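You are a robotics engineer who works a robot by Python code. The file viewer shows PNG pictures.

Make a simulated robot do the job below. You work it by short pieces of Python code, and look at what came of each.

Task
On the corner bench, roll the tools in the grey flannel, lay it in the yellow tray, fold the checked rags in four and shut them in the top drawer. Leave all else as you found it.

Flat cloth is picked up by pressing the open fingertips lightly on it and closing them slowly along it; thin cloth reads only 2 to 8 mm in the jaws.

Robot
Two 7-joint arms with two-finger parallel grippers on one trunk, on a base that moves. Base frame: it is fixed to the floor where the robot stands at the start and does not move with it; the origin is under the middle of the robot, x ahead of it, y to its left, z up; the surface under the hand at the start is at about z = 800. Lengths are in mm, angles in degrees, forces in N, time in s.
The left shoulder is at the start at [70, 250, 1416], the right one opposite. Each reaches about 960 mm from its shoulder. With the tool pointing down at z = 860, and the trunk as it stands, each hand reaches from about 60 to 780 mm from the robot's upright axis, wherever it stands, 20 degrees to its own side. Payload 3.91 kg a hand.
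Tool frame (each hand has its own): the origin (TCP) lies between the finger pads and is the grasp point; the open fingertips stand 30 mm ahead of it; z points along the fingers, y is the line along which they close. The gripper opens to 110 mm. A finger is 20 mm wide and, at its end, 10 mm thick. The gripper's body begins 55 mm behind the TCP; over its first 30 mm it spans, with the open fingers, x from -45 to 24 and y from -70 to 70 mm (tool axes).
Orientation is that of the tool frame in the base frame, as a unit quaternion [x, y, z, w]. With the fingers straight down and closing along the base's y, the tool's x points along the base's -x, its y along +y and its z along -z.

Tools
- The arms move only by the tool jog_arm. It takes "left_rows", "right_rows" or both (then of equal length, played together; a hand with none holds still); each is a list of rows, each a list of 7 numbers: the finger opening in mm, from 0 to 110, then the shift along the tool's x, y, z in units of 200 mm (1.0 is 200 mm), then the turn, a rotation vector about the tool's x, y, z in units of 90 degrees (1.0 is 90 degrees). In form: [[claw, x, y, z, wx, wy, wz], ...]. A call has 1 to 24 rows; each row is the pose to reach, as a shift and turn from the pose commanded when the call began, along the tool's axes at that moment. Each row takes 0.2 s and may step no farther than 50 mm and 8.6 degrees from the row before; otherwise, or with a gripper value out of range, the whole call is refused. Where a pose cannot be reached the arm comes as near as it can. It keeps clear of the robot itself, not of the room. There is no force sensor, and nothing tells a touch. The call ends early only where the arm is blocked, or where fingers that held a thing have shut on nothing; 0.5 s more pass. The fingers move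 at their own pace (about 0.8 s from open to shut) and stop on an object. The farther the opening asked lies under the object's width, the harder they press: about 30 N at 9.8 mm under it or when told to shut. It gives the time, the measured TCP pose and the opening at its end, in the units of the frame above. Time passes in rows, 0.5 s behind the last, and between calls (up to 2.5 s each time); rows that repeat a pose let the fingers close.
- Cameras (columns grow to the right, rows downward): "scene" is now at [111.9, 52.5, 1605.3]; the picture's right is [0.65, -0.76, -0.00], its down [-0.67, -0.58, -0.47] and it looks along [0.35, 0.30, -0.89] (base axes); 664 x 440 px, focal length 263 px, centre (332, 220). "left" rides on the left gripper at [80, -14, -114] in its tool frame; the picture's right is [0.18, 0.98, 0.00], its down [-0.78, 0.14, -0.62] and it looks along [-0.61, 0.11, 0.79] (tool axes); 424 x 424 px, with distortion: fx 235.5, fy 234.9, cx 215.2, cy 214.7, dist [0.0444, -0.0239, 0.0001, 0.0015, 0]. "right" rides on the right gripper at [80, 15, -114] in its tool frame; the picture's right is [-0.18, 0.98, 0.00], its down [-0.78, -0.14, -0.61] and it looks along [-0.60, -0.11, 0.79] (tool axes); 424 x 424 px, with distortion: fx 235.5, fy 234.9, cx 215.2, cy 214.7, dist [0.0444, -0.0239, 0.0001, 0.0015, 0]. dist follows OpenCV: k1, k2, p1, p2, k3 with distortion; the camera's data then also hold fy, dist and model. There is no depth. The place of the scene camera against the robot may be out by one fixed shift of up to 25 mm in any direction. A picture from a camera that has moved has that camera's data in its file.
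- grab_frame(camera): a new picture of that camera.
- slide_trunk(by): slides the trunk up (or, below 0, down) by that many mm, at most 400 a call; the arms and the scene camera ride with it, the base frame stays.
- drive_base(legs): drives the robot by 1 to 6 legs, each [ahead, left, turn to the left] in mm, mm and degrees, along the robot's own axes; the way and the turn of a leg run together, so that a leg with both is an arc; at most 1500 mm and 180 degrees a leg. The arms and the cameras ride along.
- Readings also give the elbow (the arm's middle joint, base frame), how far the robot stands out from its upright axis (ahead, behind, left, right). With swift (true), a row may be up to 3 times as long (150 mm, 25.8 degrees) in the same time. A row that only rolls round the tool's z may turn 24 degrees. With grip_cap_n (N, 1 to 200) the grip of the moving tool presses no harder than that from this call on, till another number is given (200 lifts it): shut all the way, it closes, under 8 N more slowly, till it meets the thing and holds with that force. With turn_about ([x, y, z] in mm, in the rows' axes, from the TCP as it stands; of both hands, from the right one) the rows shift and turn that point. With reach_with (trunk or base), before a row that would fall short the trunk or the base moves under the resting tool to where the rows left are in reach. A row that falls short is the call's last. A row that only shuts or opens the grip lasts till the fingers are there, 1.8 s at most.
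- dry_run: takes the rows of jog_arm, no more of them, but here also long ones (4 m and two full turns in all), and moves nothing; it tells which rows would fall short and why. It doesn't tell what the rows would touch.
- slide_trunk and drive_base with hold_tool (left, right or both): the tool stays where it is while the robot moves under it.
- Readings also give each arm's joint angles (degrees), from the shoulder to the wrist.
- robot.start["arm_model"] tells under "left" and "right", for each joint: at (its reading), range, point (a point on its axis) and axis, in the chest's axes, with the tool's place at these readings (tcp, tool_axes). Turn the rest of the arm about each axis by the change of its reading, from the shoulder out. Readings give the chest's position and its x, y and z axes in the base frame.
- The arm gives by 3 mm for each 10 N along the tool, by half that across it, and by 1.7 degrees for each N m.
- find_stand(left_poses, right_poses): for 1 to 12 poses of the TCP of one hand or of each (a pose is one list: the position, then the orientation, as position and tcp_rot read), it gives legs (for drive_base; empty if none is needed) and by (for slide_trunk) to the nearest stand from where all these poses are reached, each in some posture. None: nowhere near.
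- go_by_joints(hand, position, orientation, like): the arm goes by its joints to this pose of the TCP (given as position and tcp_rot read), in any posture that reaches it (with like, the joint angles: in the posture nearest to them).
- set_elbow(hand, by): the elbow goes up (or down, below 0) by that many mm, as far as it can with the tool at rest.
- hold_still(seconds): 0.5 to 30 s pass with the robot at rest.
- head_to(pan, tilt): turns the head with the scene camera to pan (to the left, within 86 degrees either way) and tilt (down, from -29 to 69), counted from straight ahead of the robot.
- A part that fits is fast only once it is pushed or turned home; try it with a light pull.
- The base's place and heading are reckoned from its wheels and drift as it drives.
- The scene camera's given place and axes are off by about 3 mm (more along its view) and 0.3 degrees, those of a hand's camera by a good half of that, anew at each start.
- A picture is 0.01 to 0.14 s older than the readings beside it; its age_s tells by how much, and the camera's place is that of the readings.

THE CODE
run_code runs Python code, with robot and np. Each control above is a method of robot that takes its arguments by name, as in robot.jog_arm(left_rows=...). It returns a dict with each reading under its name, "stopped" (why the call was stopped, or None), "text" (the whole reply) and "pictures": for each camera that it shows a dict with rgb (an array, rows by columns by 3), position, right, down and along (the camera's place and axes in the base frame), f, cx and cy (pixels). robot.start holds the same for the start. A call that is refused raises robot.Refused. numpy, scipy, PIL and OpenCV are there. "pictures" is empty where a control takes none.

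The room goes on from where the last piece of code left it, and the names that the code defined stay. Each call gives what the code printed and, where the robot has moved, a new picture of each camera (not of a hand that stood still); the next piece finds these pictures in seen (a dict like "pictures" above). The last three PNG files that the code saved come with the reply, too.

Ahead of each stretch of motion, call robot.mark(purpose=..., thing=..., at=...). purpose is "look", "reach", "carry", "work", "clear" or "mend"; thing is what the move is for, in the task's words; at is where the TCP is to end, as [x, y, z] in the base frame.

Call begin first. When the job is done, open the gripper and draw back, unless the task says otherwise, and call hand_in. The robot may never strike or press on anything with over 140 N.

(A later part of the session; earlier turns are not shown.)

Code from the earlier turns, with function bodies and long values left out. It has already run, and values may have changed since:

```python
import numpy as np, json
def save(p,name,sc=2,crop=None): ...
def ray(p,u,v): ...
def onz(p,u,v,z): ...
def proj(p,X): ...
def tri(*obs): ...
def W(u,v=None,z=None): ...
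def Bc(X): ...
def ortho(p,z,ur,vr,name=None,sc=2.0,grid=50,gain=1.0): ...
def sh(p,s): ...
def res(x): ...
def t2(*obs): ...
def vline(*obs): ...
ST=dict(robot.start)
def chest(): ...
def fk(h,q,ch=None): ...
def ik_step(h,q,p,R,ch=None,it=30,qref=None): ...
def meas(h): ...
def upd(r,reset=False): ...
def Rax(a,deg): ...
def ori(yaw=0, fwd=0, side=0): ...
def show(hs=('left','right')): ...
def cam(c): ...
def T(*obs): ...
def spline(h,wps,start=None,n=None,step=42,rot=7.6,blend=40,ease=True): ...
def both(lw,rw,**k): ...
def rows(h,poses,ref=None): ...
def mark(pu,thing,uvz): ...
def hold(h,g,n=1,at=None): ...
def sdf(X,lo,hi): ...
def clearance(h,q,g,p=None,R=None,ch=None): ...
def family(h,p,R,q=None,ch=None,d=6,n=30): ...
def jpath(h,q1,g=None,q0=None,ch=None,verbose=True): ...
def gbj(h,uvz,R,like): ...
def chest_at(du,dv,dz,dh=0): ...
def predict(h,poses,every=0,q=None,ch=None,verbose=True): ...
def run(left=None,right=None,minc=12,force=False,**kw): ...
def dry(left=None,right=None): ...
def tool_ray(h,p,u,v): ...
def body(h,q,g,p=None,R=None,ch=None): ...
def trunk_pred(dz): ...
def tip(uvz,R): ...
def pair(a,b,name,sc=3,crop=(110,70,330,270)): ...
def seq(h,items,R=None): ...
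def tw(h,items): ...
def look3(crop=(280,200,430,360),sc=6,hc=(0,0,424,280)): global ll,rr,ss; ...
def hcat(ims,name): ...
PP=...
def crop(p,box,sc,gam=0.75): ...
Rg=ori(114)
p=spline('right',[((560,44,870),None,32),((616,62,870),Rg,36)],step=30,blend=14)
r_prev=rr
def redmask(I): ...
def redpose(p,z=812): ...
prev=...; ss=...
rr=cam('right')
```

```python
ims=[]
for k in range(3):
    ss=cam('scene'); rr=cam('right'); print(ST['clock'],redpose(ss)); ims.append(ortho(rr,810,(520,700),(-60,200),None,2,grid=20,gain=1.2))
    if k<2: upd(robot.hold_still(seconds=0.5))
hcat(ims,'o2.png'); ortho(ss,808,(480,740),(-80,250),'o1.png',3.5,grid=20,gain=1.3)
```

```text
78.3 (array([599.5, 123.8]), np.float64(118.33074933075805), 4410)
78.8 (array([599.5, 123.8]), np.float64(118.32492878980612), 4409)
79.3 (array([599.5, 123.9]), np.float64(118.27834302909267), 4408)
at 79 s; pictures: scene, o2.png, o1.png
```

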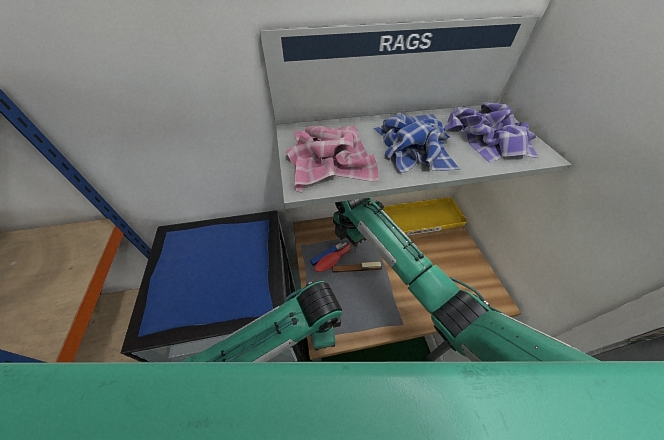

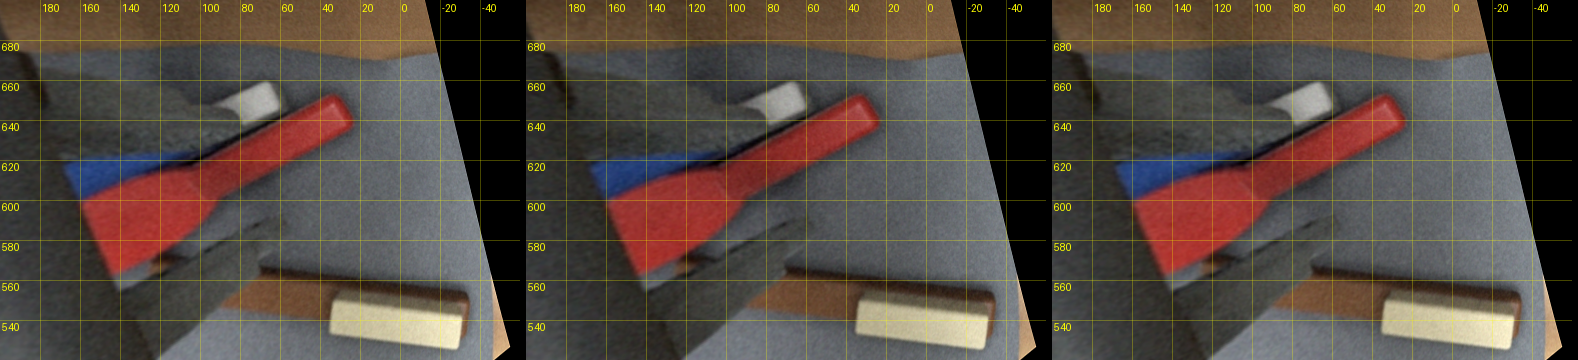

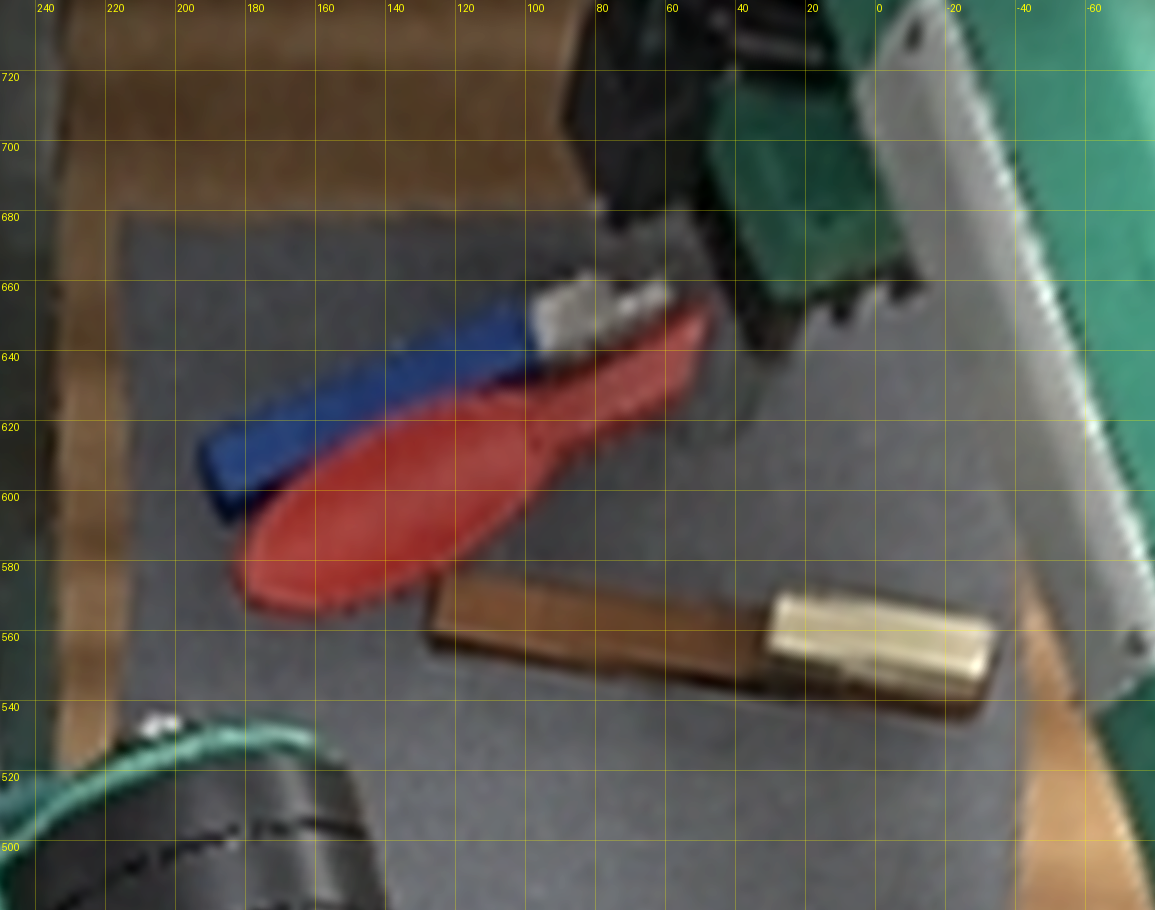

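```python
Rg=ori(119)
mark('mend','red tool, to re-lay the bundle',(635,47,833))
p=spline('right',[((634,48,852),Rg,34),((635,47,833),)],step=20,blend=8)
p+=hold('right',0,1,p[-1])
run(right=p,grip_cap_n=30)
assert 14<ST['right_gripper_width']<23
Rl=ori(-97)
PP=both([((440,170,872),None,40),((562,62,866),Rl,40)],[((636,44,872),),((600,-135,872),ori(90))],step=34,blend=18)
mark('mend','brown brush, to re-lay the bundle',(562,62,866))
run(**PP)
ll=cam('left'); ss=cam('scene'); rr=cam('right')
ortho(ll,812,(500,700),(-50,220),'o1.png',4,grid=20,gain=1.2)
```

```text
pred right 5 rows; worst (69.4, 'wrist', 'shelf', 0) ikerr 0 jmargin (18, 6) j2min 4 elb v -89..-86 end elb [ 285.8  -85.7 1033.2] q [ 35.   4. -40.  65.  24. -91. -97.]
dry: every row is in reach
right tcp [638.1  49.3 842.5] err [3.1 2.3 9.5] w 0.0 elb [ 287.1  -84.4 1035. ] q [ 35.7   4.3 -39.5  65.9  25.1 -91.5 -97.2]
chest [  32.   238.6 1350.5] t 80.9 stopped None
Traceback (most recent call last):
  File "code48", line 7, in <module>
    assert 14<ST['right_gripper_width']<23
           ^^^^^^^^^^^^^^^^^^^^^^^^^^^^^^^
AssertionError
at 81 s; pictures: scene, right
```

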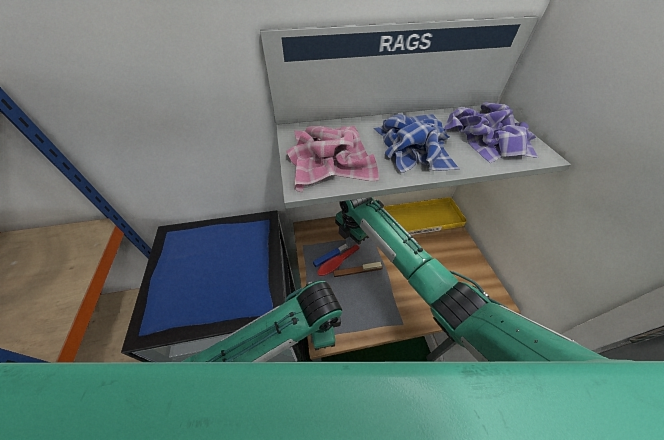

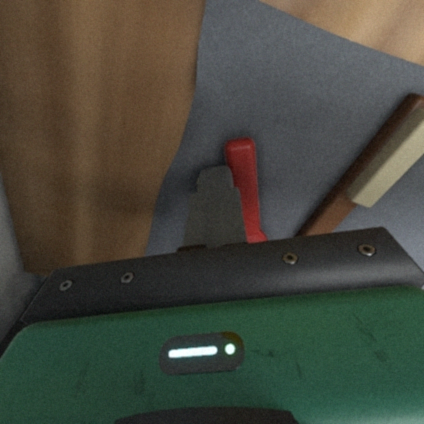

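```python
mark('mend','red tool, to re-lay the bundle',(625,42,864))
p=seq('right',[((636,48,850),0),((630,45,860),16),((625,42,864),32)])
run(right=p)
rr=cam('right'); ss=cam('scene')
ortho(rr,810,(520,700),(-60,200),'o2.png',4,grid=20,gain=1.2); ortho(ss,808,(480,740),(-80,250),'o1.png',3.5,grid=20,gain=1.3)
```

```text
pred right 3 rows; worst (69.2, 'wrist', 'shelf', 2) ikerr 0 jmargin (19, 6) j2min 4 elb v -97..-87 end elb [ 279.3  -97.4 1032.4] q [ 35.   6. -39.  71.  25. -96. -96.]
dry: every row is in reach
right tcp [624.2  42.  863.4] err [-0.8 -0.  -0.6] w 32.0 elb [ 279.4  -97.2 1032. ] q [ 34.7   6.2 -39.5  72.1  25.4 -96.5 -95.6]
chest [  33.5  237.8 1350.4] t 81.9 stopped None
at 82 s; pictures: scene, right, o2.png, o1.png
```

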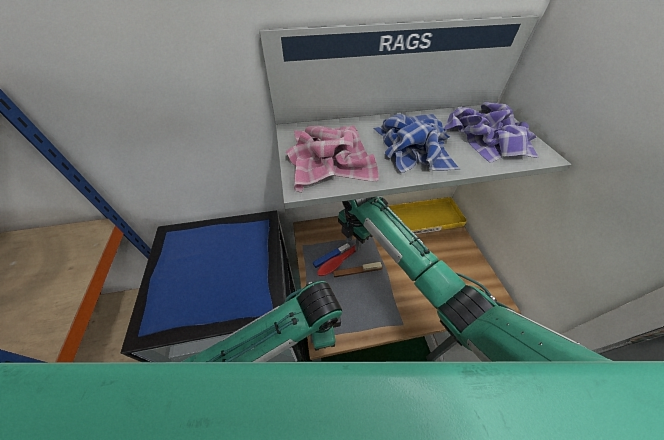

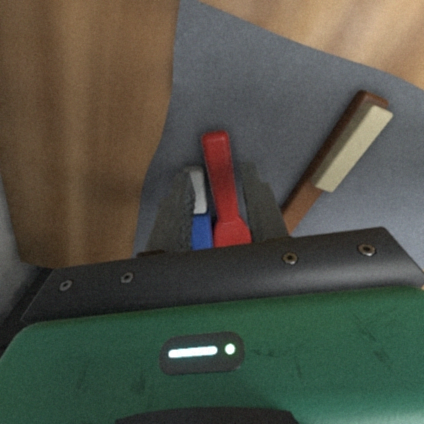

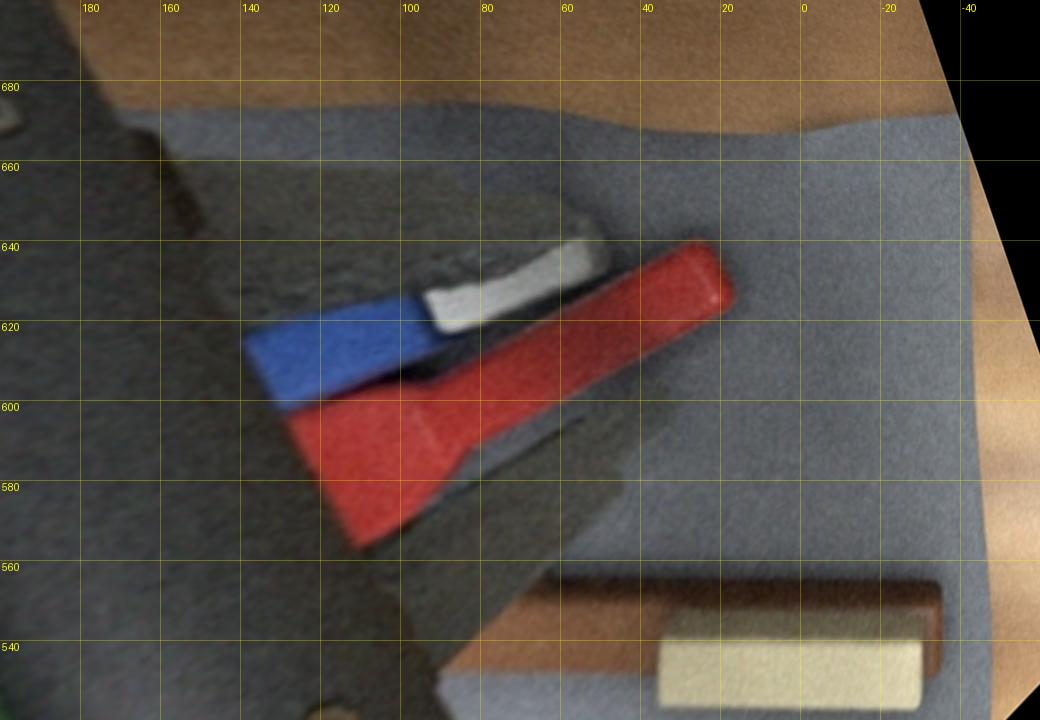

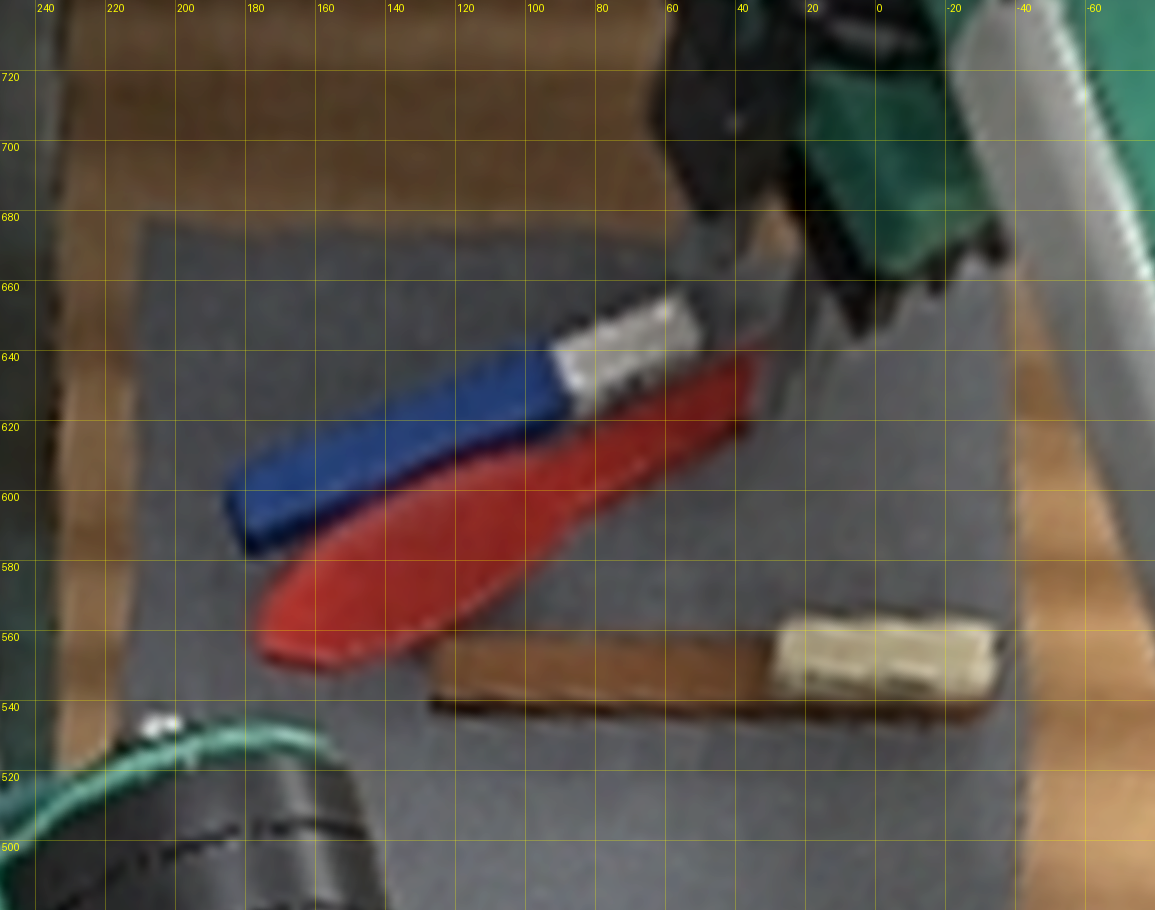

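```python
Rg=ori(117)
mark('mend','red tool, to re-lay the bundle',(626,30.5,833))
p=spline('right',[((626,30.5,848),Rg,32),((626,30.5,832.5),)],step=16,blend=5)
p+=hold('right',0,1,p[-1])
run(right=p,grip_cap_n=30)
assert 14<ST['right_gripper_width']<23
Rl=ori(-90)
PP=both([((440,170,872),None,40),((550,62,866),Rl,40)],[((626,30,872),),((600,-150,872),ori(90))],step=34,blend=18)
mark('mend','brown brush, to re-lay the bundle',(550,62,866))
run(**PP)
ll=cam('left'); ss=cam('scene'); rr=cam('right')
ortho(ll,812,(500,700),(-50,220),'o1.png',4,grid=20,gain=1.2)
```

```text
pred right 5 rows; worst (75.1, 'wrist', 'shelf', 0) ikerr 0 jmargin (19, 6) j2min 6 elb v -100..-98 end elb [ 274.9  -97.9 1027.9] q [ 34.   6. -39.  68.  25. -92. -96.]
dry: every row is in reach
right tcp [625.5  31.2 832.1] err [-0.5  0.7 -0.4] w 18.9 elb [ 274.8  -96.1 1029. ] q [ 33.9   6.2 -39.4  67.9  24.7 -92.  -95.4]
chest [  33.5  238.  1350.4] t 83.5 stopped None
 pred left 8 rows; worst (54.7, 'upper', 'cab', 4) ikerr 0 jmargin (11, 6) j2min -4 elb v 383..530 end elb [ 368.   383.5 1028.3] q [ 34.  -4. -52.  73.  25. -97. -28.]
 pred right 8 rows; worst (62.0, 'wrist', 'shelf', 7) ikerr 0 jmargin (17, 6) j2min 7 elb v -183..-101 end elb [ 228.9 -183.  1030. ] q [ 30.  19. -24.  76.  28. -98. -83.]
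dry: every row is in reach
left tcp [549.5  60.7 865.2] err [-0.5 -1.3 -0.8] w 40.6 elb [ 368.2  385.8 1028.1] q [ 34.2  -3.4 -52.3  73.2  24.6 -97.4 -27.5]
right tcp [ 599.4 -149.3  871.1] err [-0.6  0.7 -0.9] w 18.9 elb [ 227.4 -181.6 1031. ] q [ 30.1  19.2 -24.6  76.6  28.  -97.7 -83.6]
chest [  34.2  236.3 1350.3] t 86.2 stopped None
at 86 s; pictures: scene, right, left, o1.png
```

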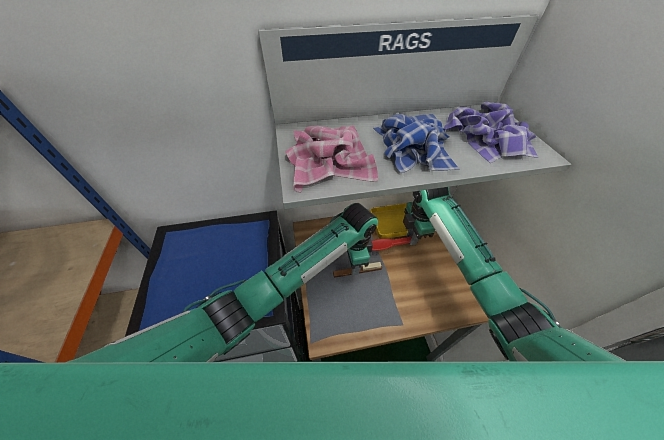

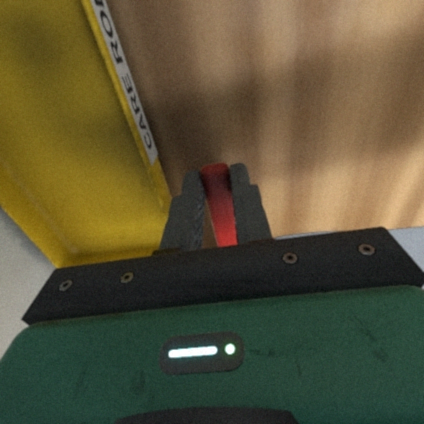

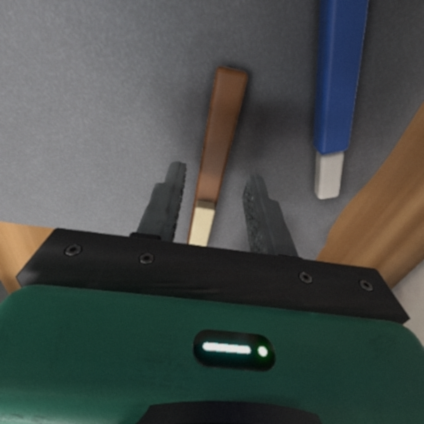

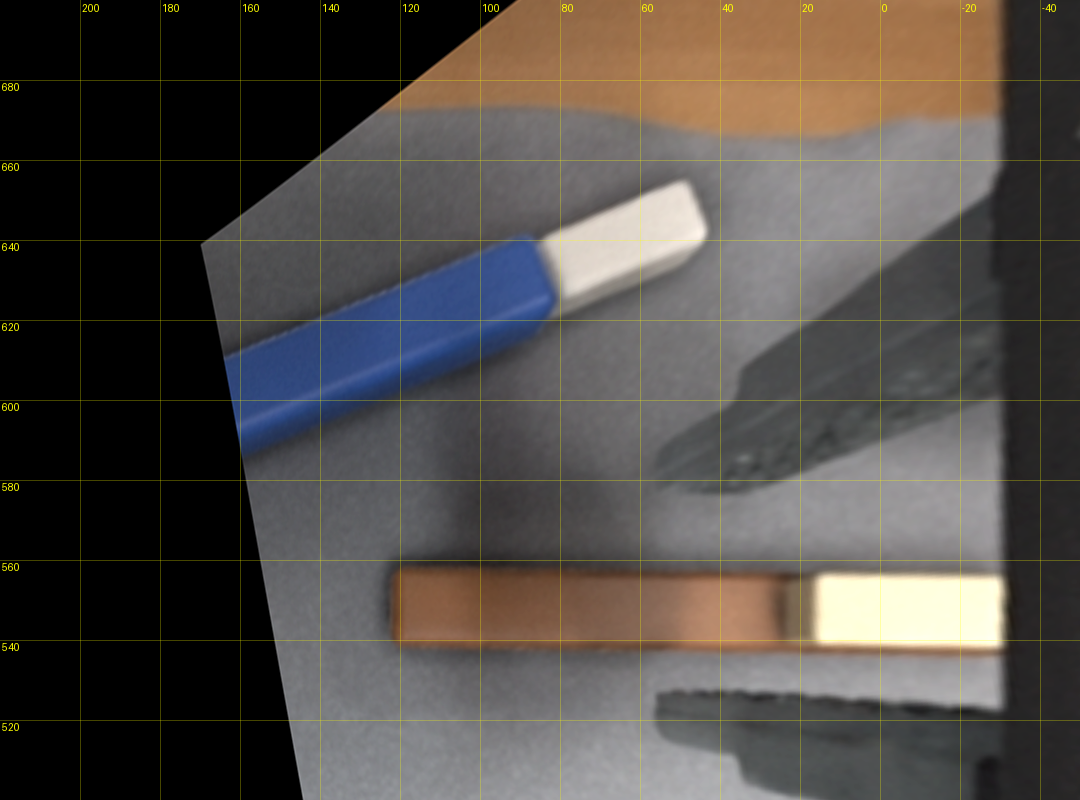

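```python
mark('mend','brown brush, to re-lay the bundle',(536,102,836))
p=spline('left',[((548,60,850),None,38),((548,60,835.5),)],step=16,blend=5); p+=hold('left',0,1,p[-1])
run(left=p,grip_cap_n=25,force=True)
assert 15<ST['left_gripper_width']<23
p=spline('left',[((547,62,846),),((537,100,846),),((536,102,836),)],step=22,blend=8); p+=hold('left',32,1,p[-1])
run(left=p,force=True)
Rb=ori(-68)
mark('mend','blue brush, to re-lay the bundle',(616,124,838.5))
p=spline('left',[((536,103,864),None,36),((614,124,864),Rb,42),((616,124,838.5),)],step=30,blend=10); p+=hold('left',0,1,p[-1])
run(left=p,force=True)
assert 15<ST['left_gripper_width']<23
mark('mend','blue brush, to re-lay the bundle',(557.5,97,844))
p=spline('left',[((615,123,856),),((559,97,856),ori(-90)),((557.5,97,844),)],step=24,blend=8)
run(left=p,force=True)
ll=cam('left'); save(ll,'l.png',2)
```

```text
pred left 4 rows; worst (69.6, 'upper', 'cab', 2) ikerr 0 jmargin (19, 6) j2min -4 elb v 382..384 end elb [ 362.7  381.6 1024.4] q [ 33.  -4. -53.  70.  24. -93. -28.]
dry: every row is in reach
left tcp [547.4  59.3 834.9] err [-0.6 -0.7 -0.6] w 18.9 elb [ 362.1  384.  1024. ] q [ 33.1  -3.8 -53.1  69.7  23.7 -93.1 -28.2]
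chest [  34.1  236.3 1350.4] t 88.4 stopped None
 pred left 5 rows; worst (58.4, 'upper', 'cab', 3) ikerr 0 jmargin (18, 6) j2min -3 elb v 386..424 end elb [ 351.8  423.7 1009.8] q [ 30.   2. -52.  78.  24. -96. -28.]
dry: every row is in reach
left tcp [535.2 101.9 834.7] err [-0.8 -0.1 -1.3] w 32.0 elb [ 351.   427.  1009.1] q [ 29.7   1.8 -52.6  78.4  24.2 -95.4 -27.9]
chest [  34.1  236.6 1350.3] t 89.9 stopped None
 pred left 7 rows; worst (59.2, 'upper', 'cab', 0) ikerr 0 jmargin (16, 6) j2min -0 elb v 407..424 end elb [ 375.3  406.7 1027.6] q [ 34.  -0. -44.  68.  23. -93. -17.]
dry: every row is in reach
left tcp [615.8 123.1 838. ] err [-0.2 -0.9 -0.5] w 18.9 elb [ 376.   408.6 1028. ] q [ 34.1  -0.3 -44.   67.4  22.8 -93.4 -16.8]
chest [  34.3  236.5 1350.3] t 93.0 stopped None
 pred left 6 rows; worst (63.7, 'upper', 'cab', 5) ikerr 0 jmargin (18, 6) j2min 0 elb v 408..414 end elb [ 364.   413.5 1018.6] q [ 32.   1. -51.  75.  25. -95. -30.]
dry: every row is in reach
left tcp [556.9  97.  843. ] err [-0.6  0.  -1. ] w 18.9 elb [ 362.9  415.3 1017.9] q [ 32.1   0.6 -51.4  75.1  25.  -95.4 -29.6]
chest [  34.3  236.5 1350.4] t 94.6 stopped None
at 95 s; pictures: scene, left, l.png
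```

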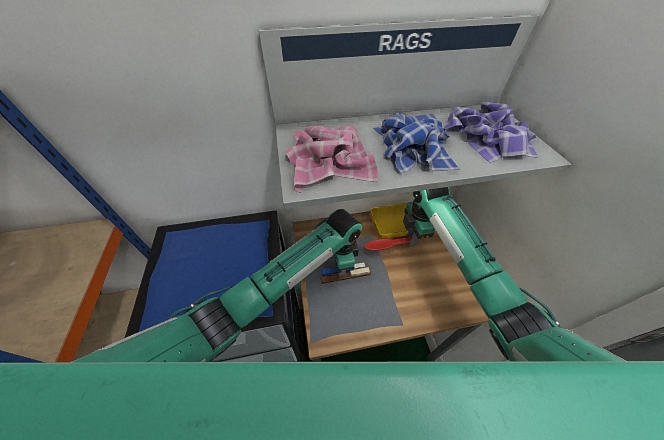

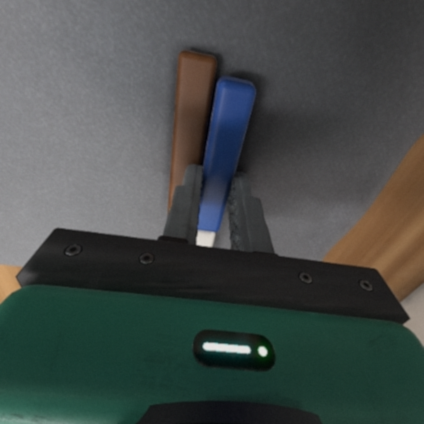

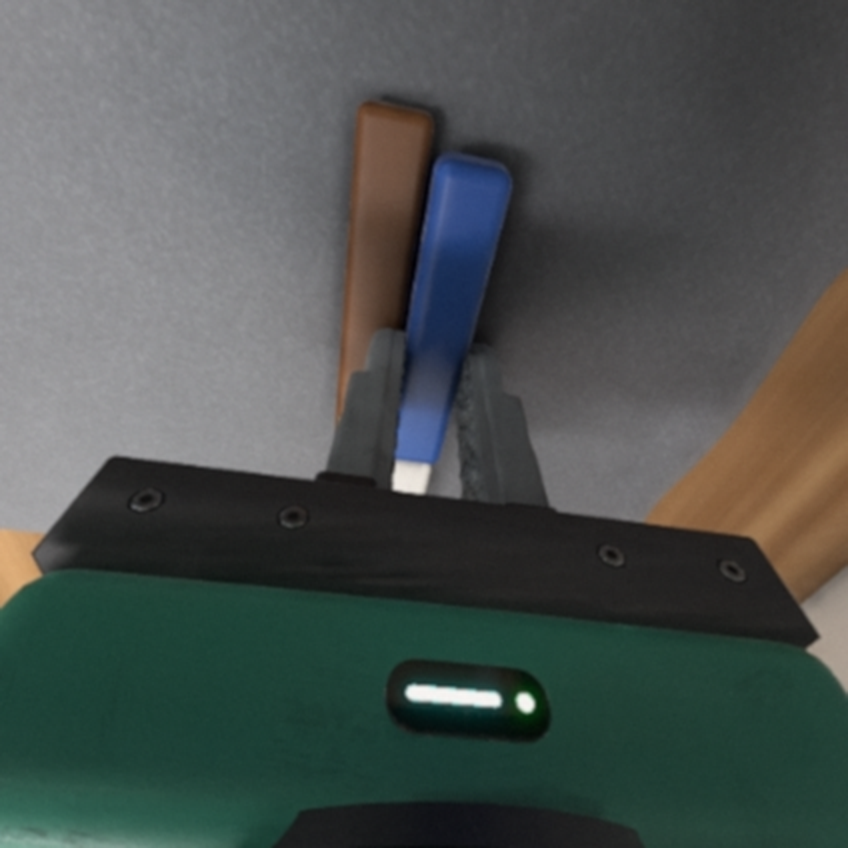

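```python
pl=hold('left',28,1); pr=hold('right',0,1)
pl+=spline('left',[((557.5,99,872),None,32),((660,186,868),),((670,190,850),None,32)],start=pl[-1],n=8,blend=14)
pr+=spline('right',[((556,-10,870),),((552,1,847),)],start=pr[-1],n=10,blend=14)
mark('mend','red tool on top of the bundle',(552,1,847))
run(pl,pr,force=True)
look3()
```

```text
pred left 9 rows; worst (48.0, 'cam', 'cab', 8) ikerr 0 jmargin (16, 6) j2min 1 elb v 413..457 end elb [ 410.   455.2 1049.3] q [ 39.   8. -45.  67.  31. -92. -42.]
 pred right 11 rows; worst (61.4, 'wrist', 'shelf', 0) ikerr 0 jmargin (12, 6) j2min 11 elb v -185..-118 end elb [ 201.  -117.6  990.9] q [  22.   11.  -32.   86.   20. -100.  -70.]
dry: every row is in reach
left tcp [669.8 189.7 849.1] err [-0.2 -0.3 -0.9] w 32.0 elb [ 409.5  456.3 1049. ] q [ 38.8   7.4 -45.3  66.1  31.2 -91.6 -42.3]
right tcp [552.4   2.3 848.6] err [0.4 1.3 1.6] w 18.9 elb [ 199.8 -114.1  992.2] q [  22.3   10.5  -31.4   86.8   20.6 -100.   -70.9]
chest [  34.1  237.4 1350.6] t 98.1 stopped None
at 98 s; pictures: scene, right, left, p.png, s0.png
```

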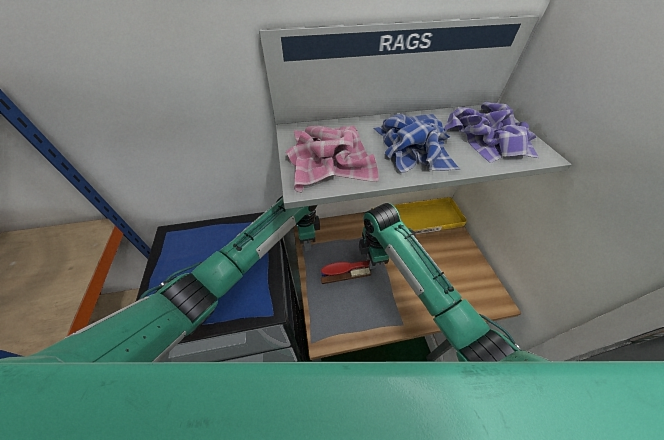

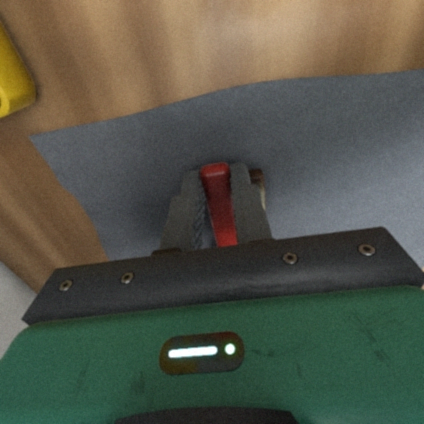

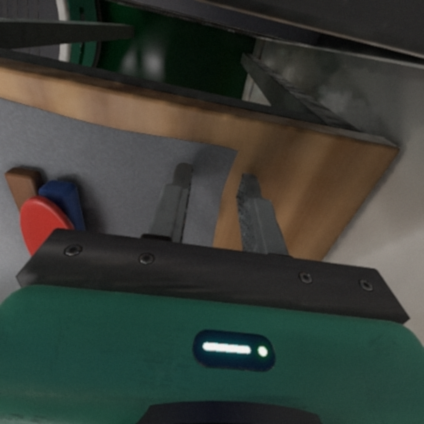

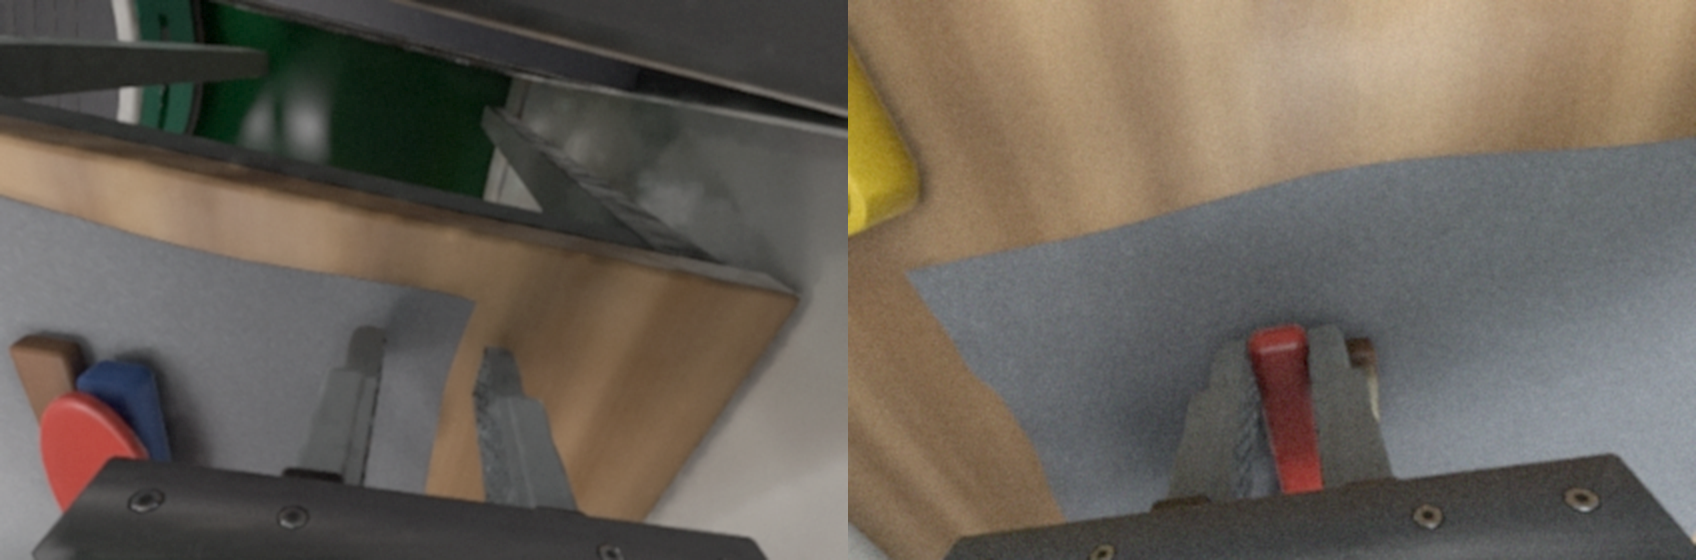

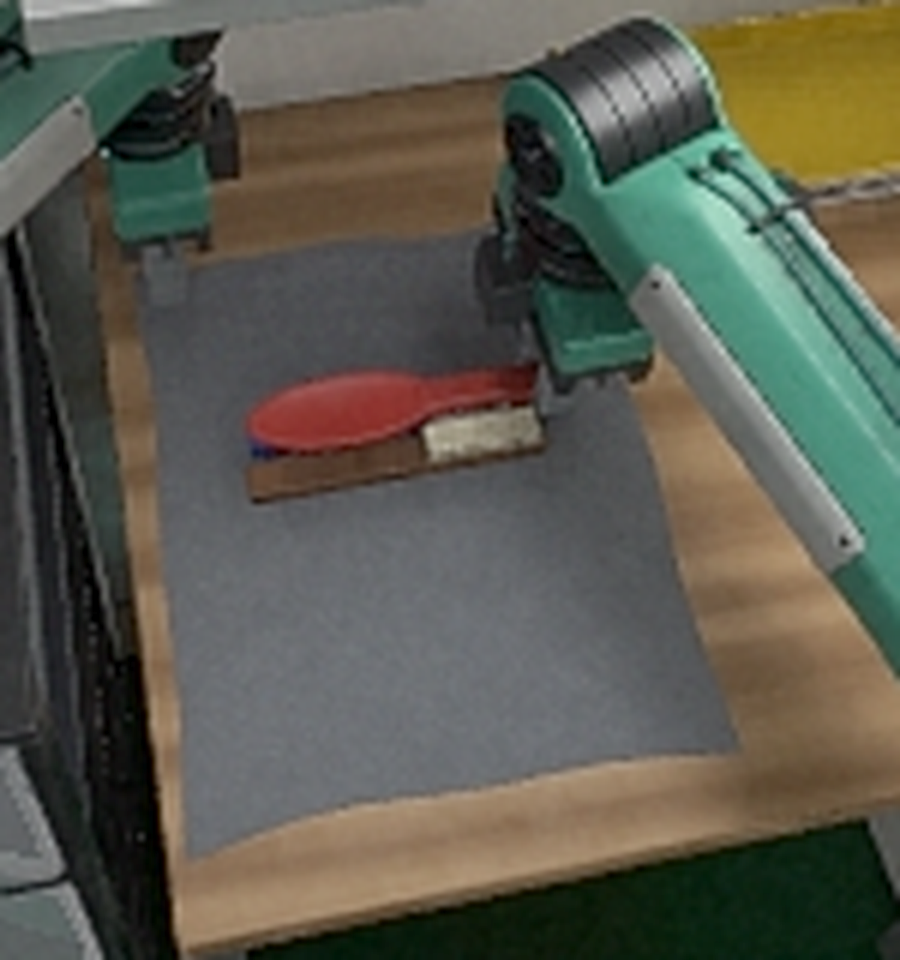

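```python
eL=[Bc(onz(ll,u/2,v/2,803)) for u,v in [(474,300),(455,345),(440,410)]]
eR=[Bc(onz(rr,(u-848)/2,v/2,800)) for u,v in [(906,272),(945,330),(978,378)]]
print(eL,eR)
```

```text
[array([682.1, 205.3, 803. ]), array([679.2, 186.8, 803. ]), array([679.5, 156.1, 803. ])] [array([674. , -41.5, 800. ]), array([674.1, -19.4, 800. ]), array([673.9,   1.8, 800. ])]
at 98 s; pictures: none, as the robot has not moved
```

```python
mark('reach','far edge of the grey flannel',(667,-22,827))
pr=seq('right',[((552,0,850),28)])
pr+=spline('right',[((556,-4,870),None,30),((660,-22,862),),((667,-22,838),)],start=pr[-1],n=6,blend=12)+seq('right',[((667,-22,827.5),30)])
pl=spline('left',[((672,185,841),None,30)],n=7)+seq('left',[((672,185,830.5),30)])
run(pl,pr,force=True)
mark('work','pinch the edge of the grey flannel',(655,-22,827))
pl=seq('left',[((669,185,830.5),25),((665,185,830.5),19),((661,185,830.5),13),((660,185,830.5),0)])
pr=seq('right',[((664,-22,827.5),25),((660,-22,827.5),19),((656,-22,827.5),13),((655,-22,827.5),0)])
run(pl,pr,grip_cap_n=20)
look3()
```

```text
pred left 8 rows; worst (28.9, 'cam', 'cab', 7) ikerr 0 jmargin (24, 6) j2min 6 elb v 446..454 end elb [ 408.7  446.1 1048.9] q [ 39.   6. -46.  63.  31. -89. -43.]
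 pred right 8 rows; worst (64.6, 'wrist', 'shelf', 2) ikerr 0 jmargin (12, 6) j2min 4 elb v -119..-91 end elb [ 301.5  -90.6 1046. ] q [ 38.   4. -31.  56.  21. -89. -78.]
dry: every row is in reach
left tcp [672.4 184.5 832.7] err [ 0.4 -0.5  2.2] w 28.8 elb [ 410.3  448.  1049.8] q [ 39.    6.2 -45.8  62.6  30.6 -88.9 -43. ]
right tcp [667.1 -20.  829.6] err [0.1 2.  2.1] w 29.8 elb [ 301.2  -90.1 1047.1] q [ 38.1   4.3 -31.7  56.7  21.8 -88.8 -77.7]
chest [  33.8  237.7 1350.8] t 100.2 stopped None
 pred left 4 rows; worst (28.9, 'cam', 'cab', 0) ikerr 0 jmargin (26, 6) j2min 6 elb v 447..452 end elb [ 402.3  451.8 1043.6] q [ 37.   7. -46.  65.  30. -89. -42.]
 pred right 4 rows; worst (68.8, 'wrist', 'wallB', 0) ikerr 0 jmargin (25, 6) j2min 5 elb v -97..-94 end elb [ 289.7  -97.4 1038.7] q [ 36.   5. -32.  60.  22. -90. -77.]
dry: every row is in reach
left tcp [660.6 183.6 832.8] err [ 0.6 -1.4  2.3] w 1.6 elb [ 402.8  453.5 1042.9] q [ 37.6   6.9 -46.1  65.6  30.3 -89.7 -42. ]
right tcp [656.1 -20.4 829.5] err [1.1 1.6 2. ] w 1.0 elb [ 289.4  -95.  1038.9] q [ 36.2   5.3 -31.7  60.3  21.9 -89.9 -77.2]
chest [  34.2  237.6 1350.6] t 101.5 stopped None
at 101 s; pictures: scene, right, left, p.png, s0.png
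```

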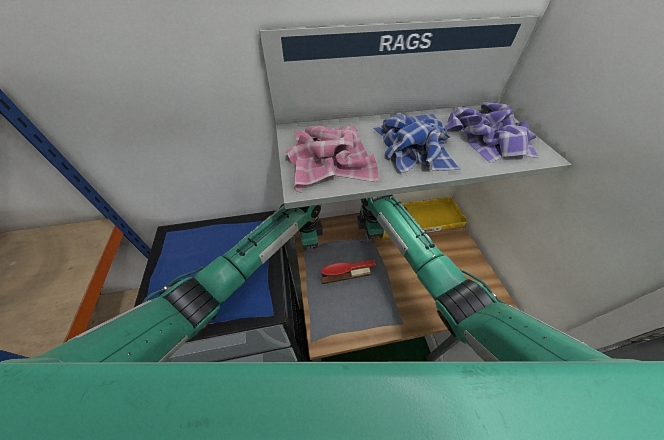

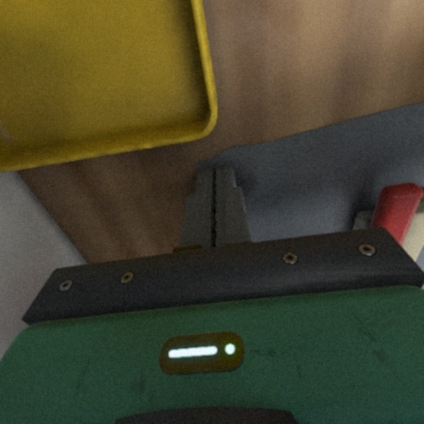

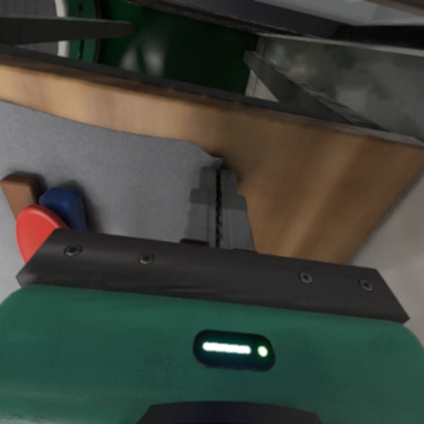

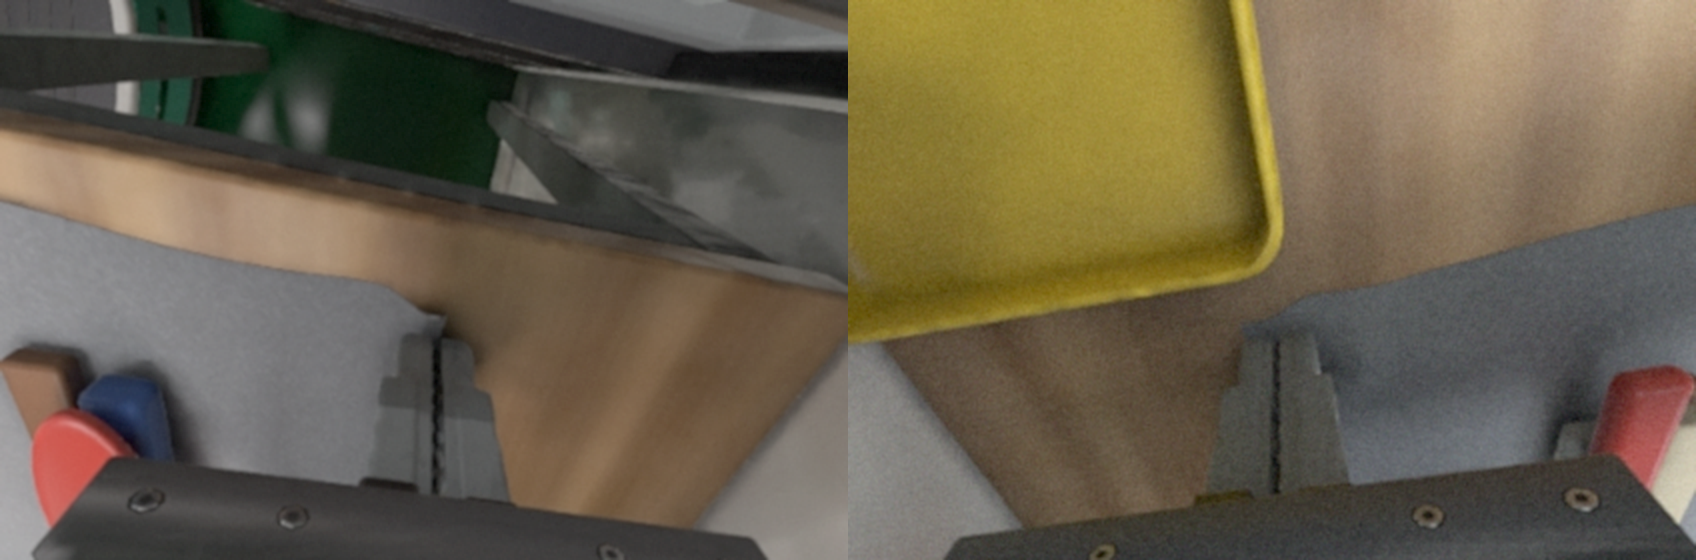

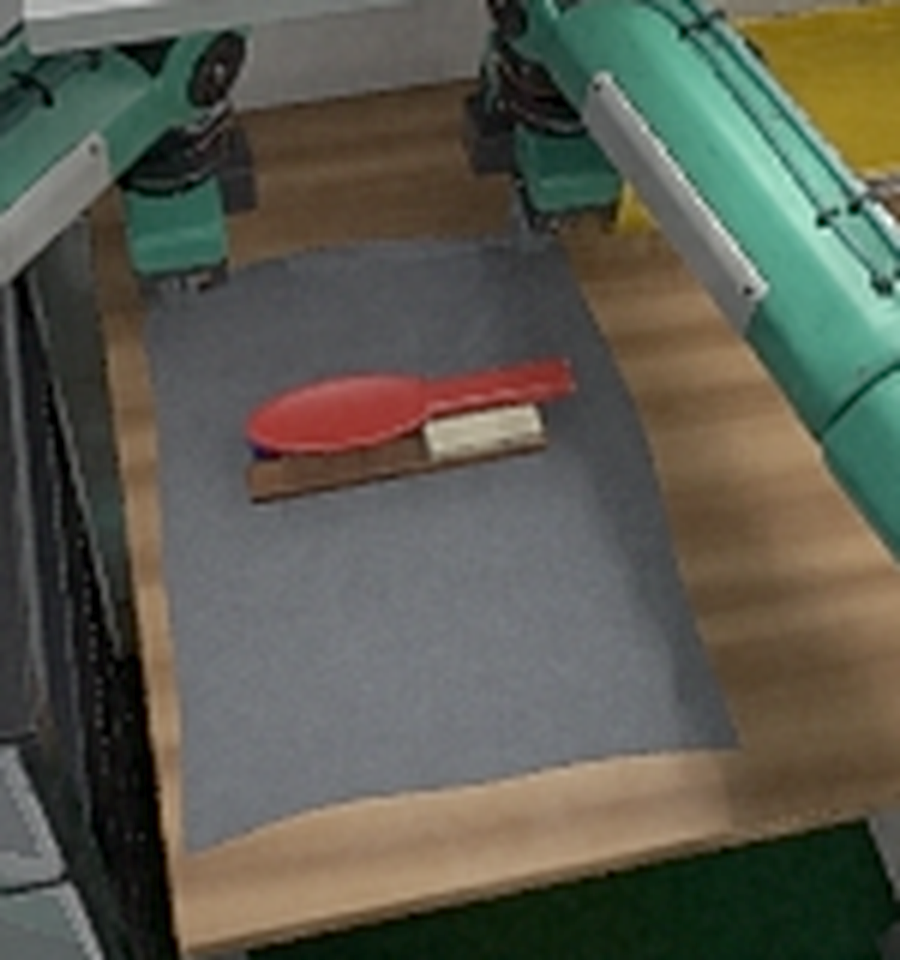

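```python
path=[(641,836,3),(598,876,10),(546,870,18),(516,840,25),(506,811,28)]
PP=both(tw('left',[((u+5,187,z+3),ori(-90,t)) for u,z,t in path]),tw('right',[((u,-24,z),ori(90,t)) for u,z,t in path]),step=24,rot=7,blend=15)
mark('work','fold the flannel edge over the tools',tip((506,-24,811),ori(90,28)))
run(**PP,minc=8)
look3()
```

```text
pred left 11 rows; worst (18.6, 'cam', 'cab', 10) ikerr 0 jmargin (16, 6) j2min 8 elb v 460..540 end elb [298.8 540.5 987.9] q [ 19.  17. -62. 103.  -2. -88. -17.]
 pred right 11 rows; worst (33.1, 'wrist', 'shelf', 4) ikerr 0 jmargin (18, 6) j2min 6 elb v -165..-103 end elb [  57.6 -164.2  975.7] q [  3.  22. -31. 107.   9. -72. -66.]
dry: every row is in reach
left tcp [496.2 185.8 841.2] err [-0.7 -1.2  0.7] w 1.9 elb [298.7 540.8 988. ] q [ 19.   16.9 -62.  102.6  -1.8 -88.4 -16.8]
right tcp [491.6 -21.2 837.7] err [-0.3  2.8  0.2] w 1.3 elb [  56.4 -155.6  973.9] q [  2.3  20.7 -29.9 107.    8.4 -71.8 -66.9]
chest [  32.7  237.4 1350.7] t 104.1 stopped None
at 104 s; pictures: scene, right, left, p.png, s0.png
```

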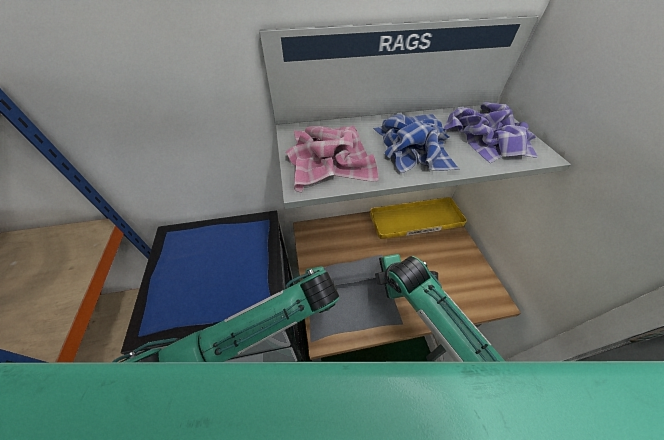

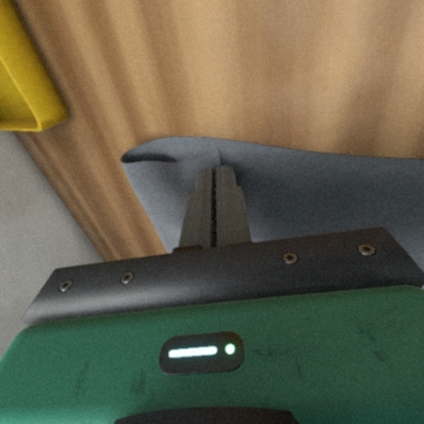

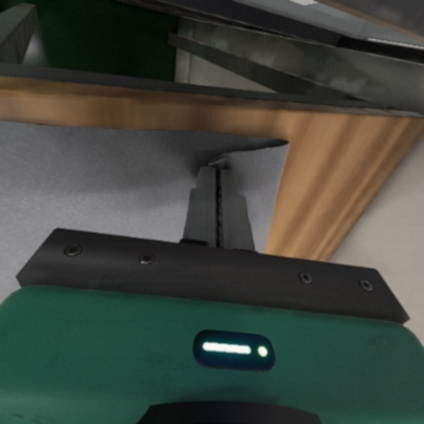

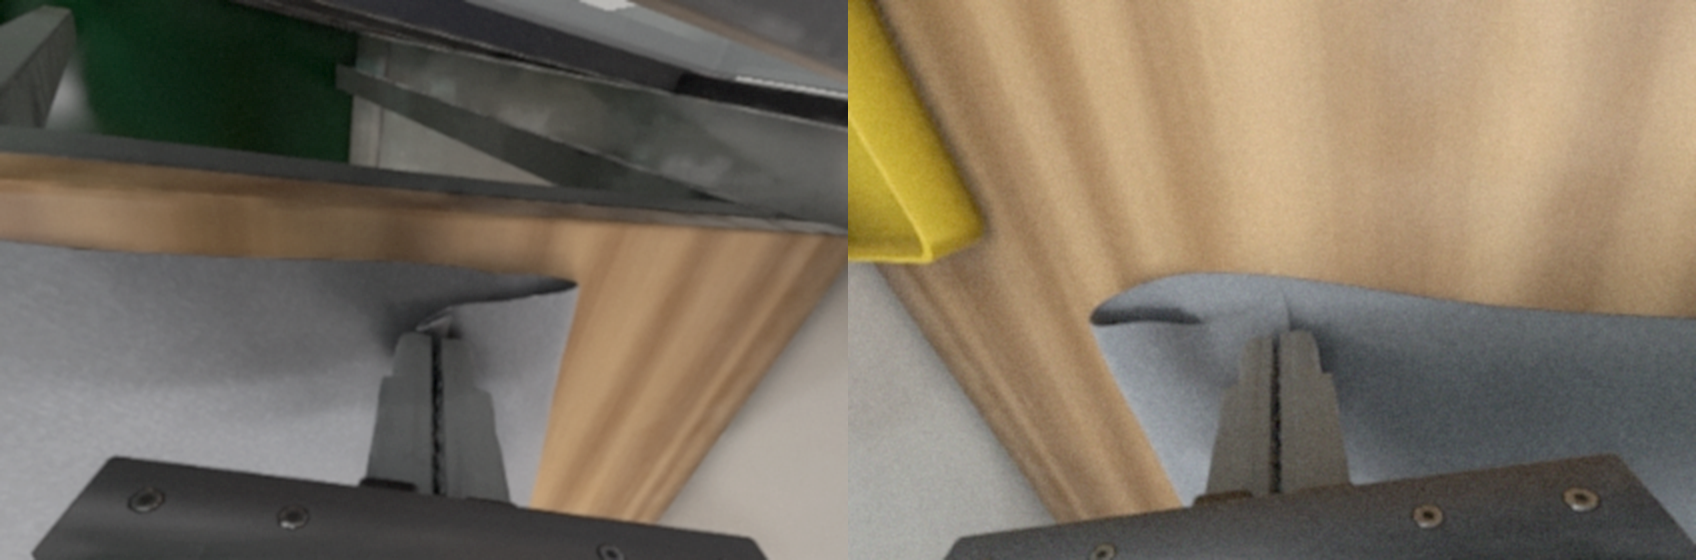

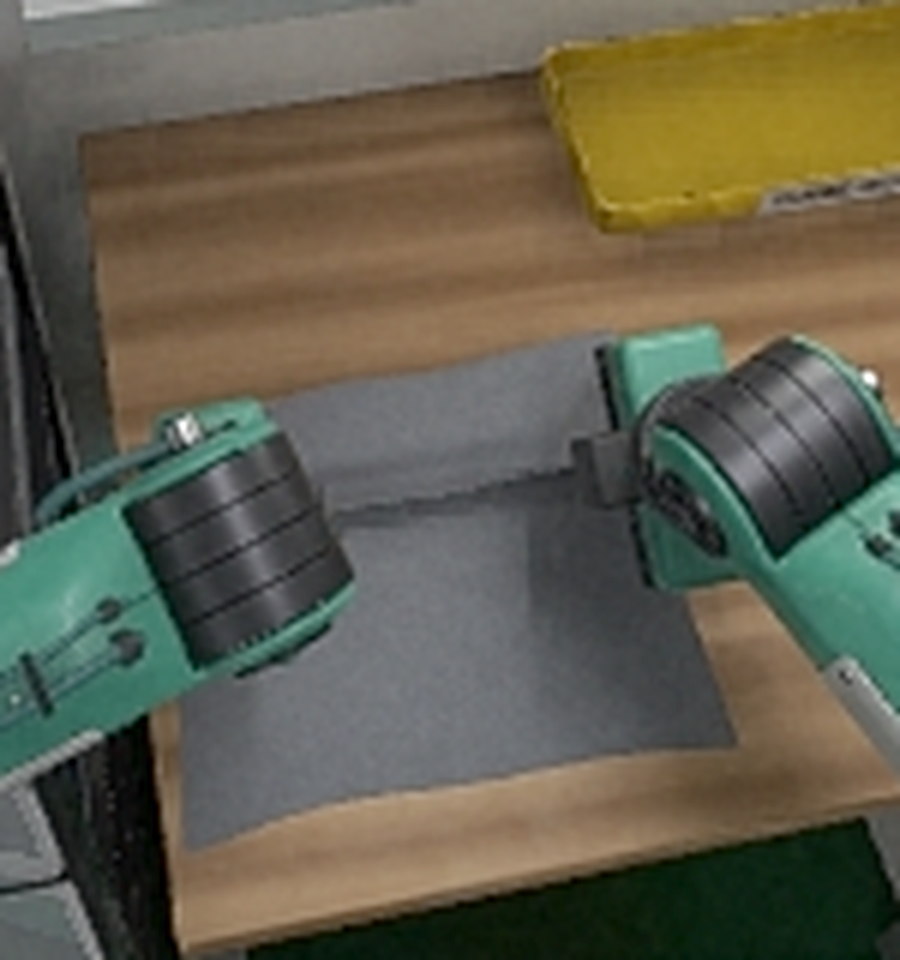

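```python
pl=hold('left',18,1); pr=hold('right',18,1)
mark('reach','near edge of the grey flannel',(367,-16,850))
lw=[(tip((496,188,838),ori(-90,24)),ori(-90,24),24),((376,197,852),ori(-90,0),30)]
rw=[(tip((490,-24,835),ori(90,24)),ori(90,24),24),((367,-16,849),ori(90,0),30)]
pl+=spline('left',lw,start=pl[-1],n=7,blend=14); pr+=spline('right',rw,start=pr[-1],n=7,blend=14)
run(pl,pr,minc=8)
look3(); I1=ortho(ll,803,(310,560),(100,250),None,3,grid=20,gain=1.2); I2=ortho(rr,800,(310,560),(-70,80),None,3,grid=20,gain=1.2); hcat([I1,I2,ortho(ss,812,(370,620),(-70,240),None,3,grid=20,gain=1.3)],'o2.png')
```

```text
pred left 8 rows; worst (18.6, 'cam', 'cab', 0) ikerr 0 jmargin (11, 6) j2min 15 elb v 539..540 end elb [251.4 539.  972. ] q [  12.   15.  -56.  111.   19. -104.  -19.]
 pred right 8 rows; worst (60.2, 'body', 'bench', 0) ikerr 0 jmargin (12, 6) j2min 21 elb v -166..-159 end elb [  30.4 -165.8  976.6] q [  -1.   23.  -29.  116.   19. -103.  -65.]
dry: every row is in reach
left tcp [376.1 196.5 852.1] err [ 0.1 -0.5  0.1] w 30.7 elb [252.4 539.8 971. ] q [  11.7   15.2  -56.1  111.    18.7 -104.   -18.8]
right tcp [366.5 -14.6 848.8] err [-0.5  1.4 -0.2] w 30.4 elb [  29.6 -161.5  976.9] q [  -1.4   22.3  -29.5  116.2   18.6 -102.5  -65.3]
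chest [  32.4  237.3 1350.4] t 106.5 stopped None
at 107 s; pictures: scene, right, left, p.png, s0.png, o2.png
```

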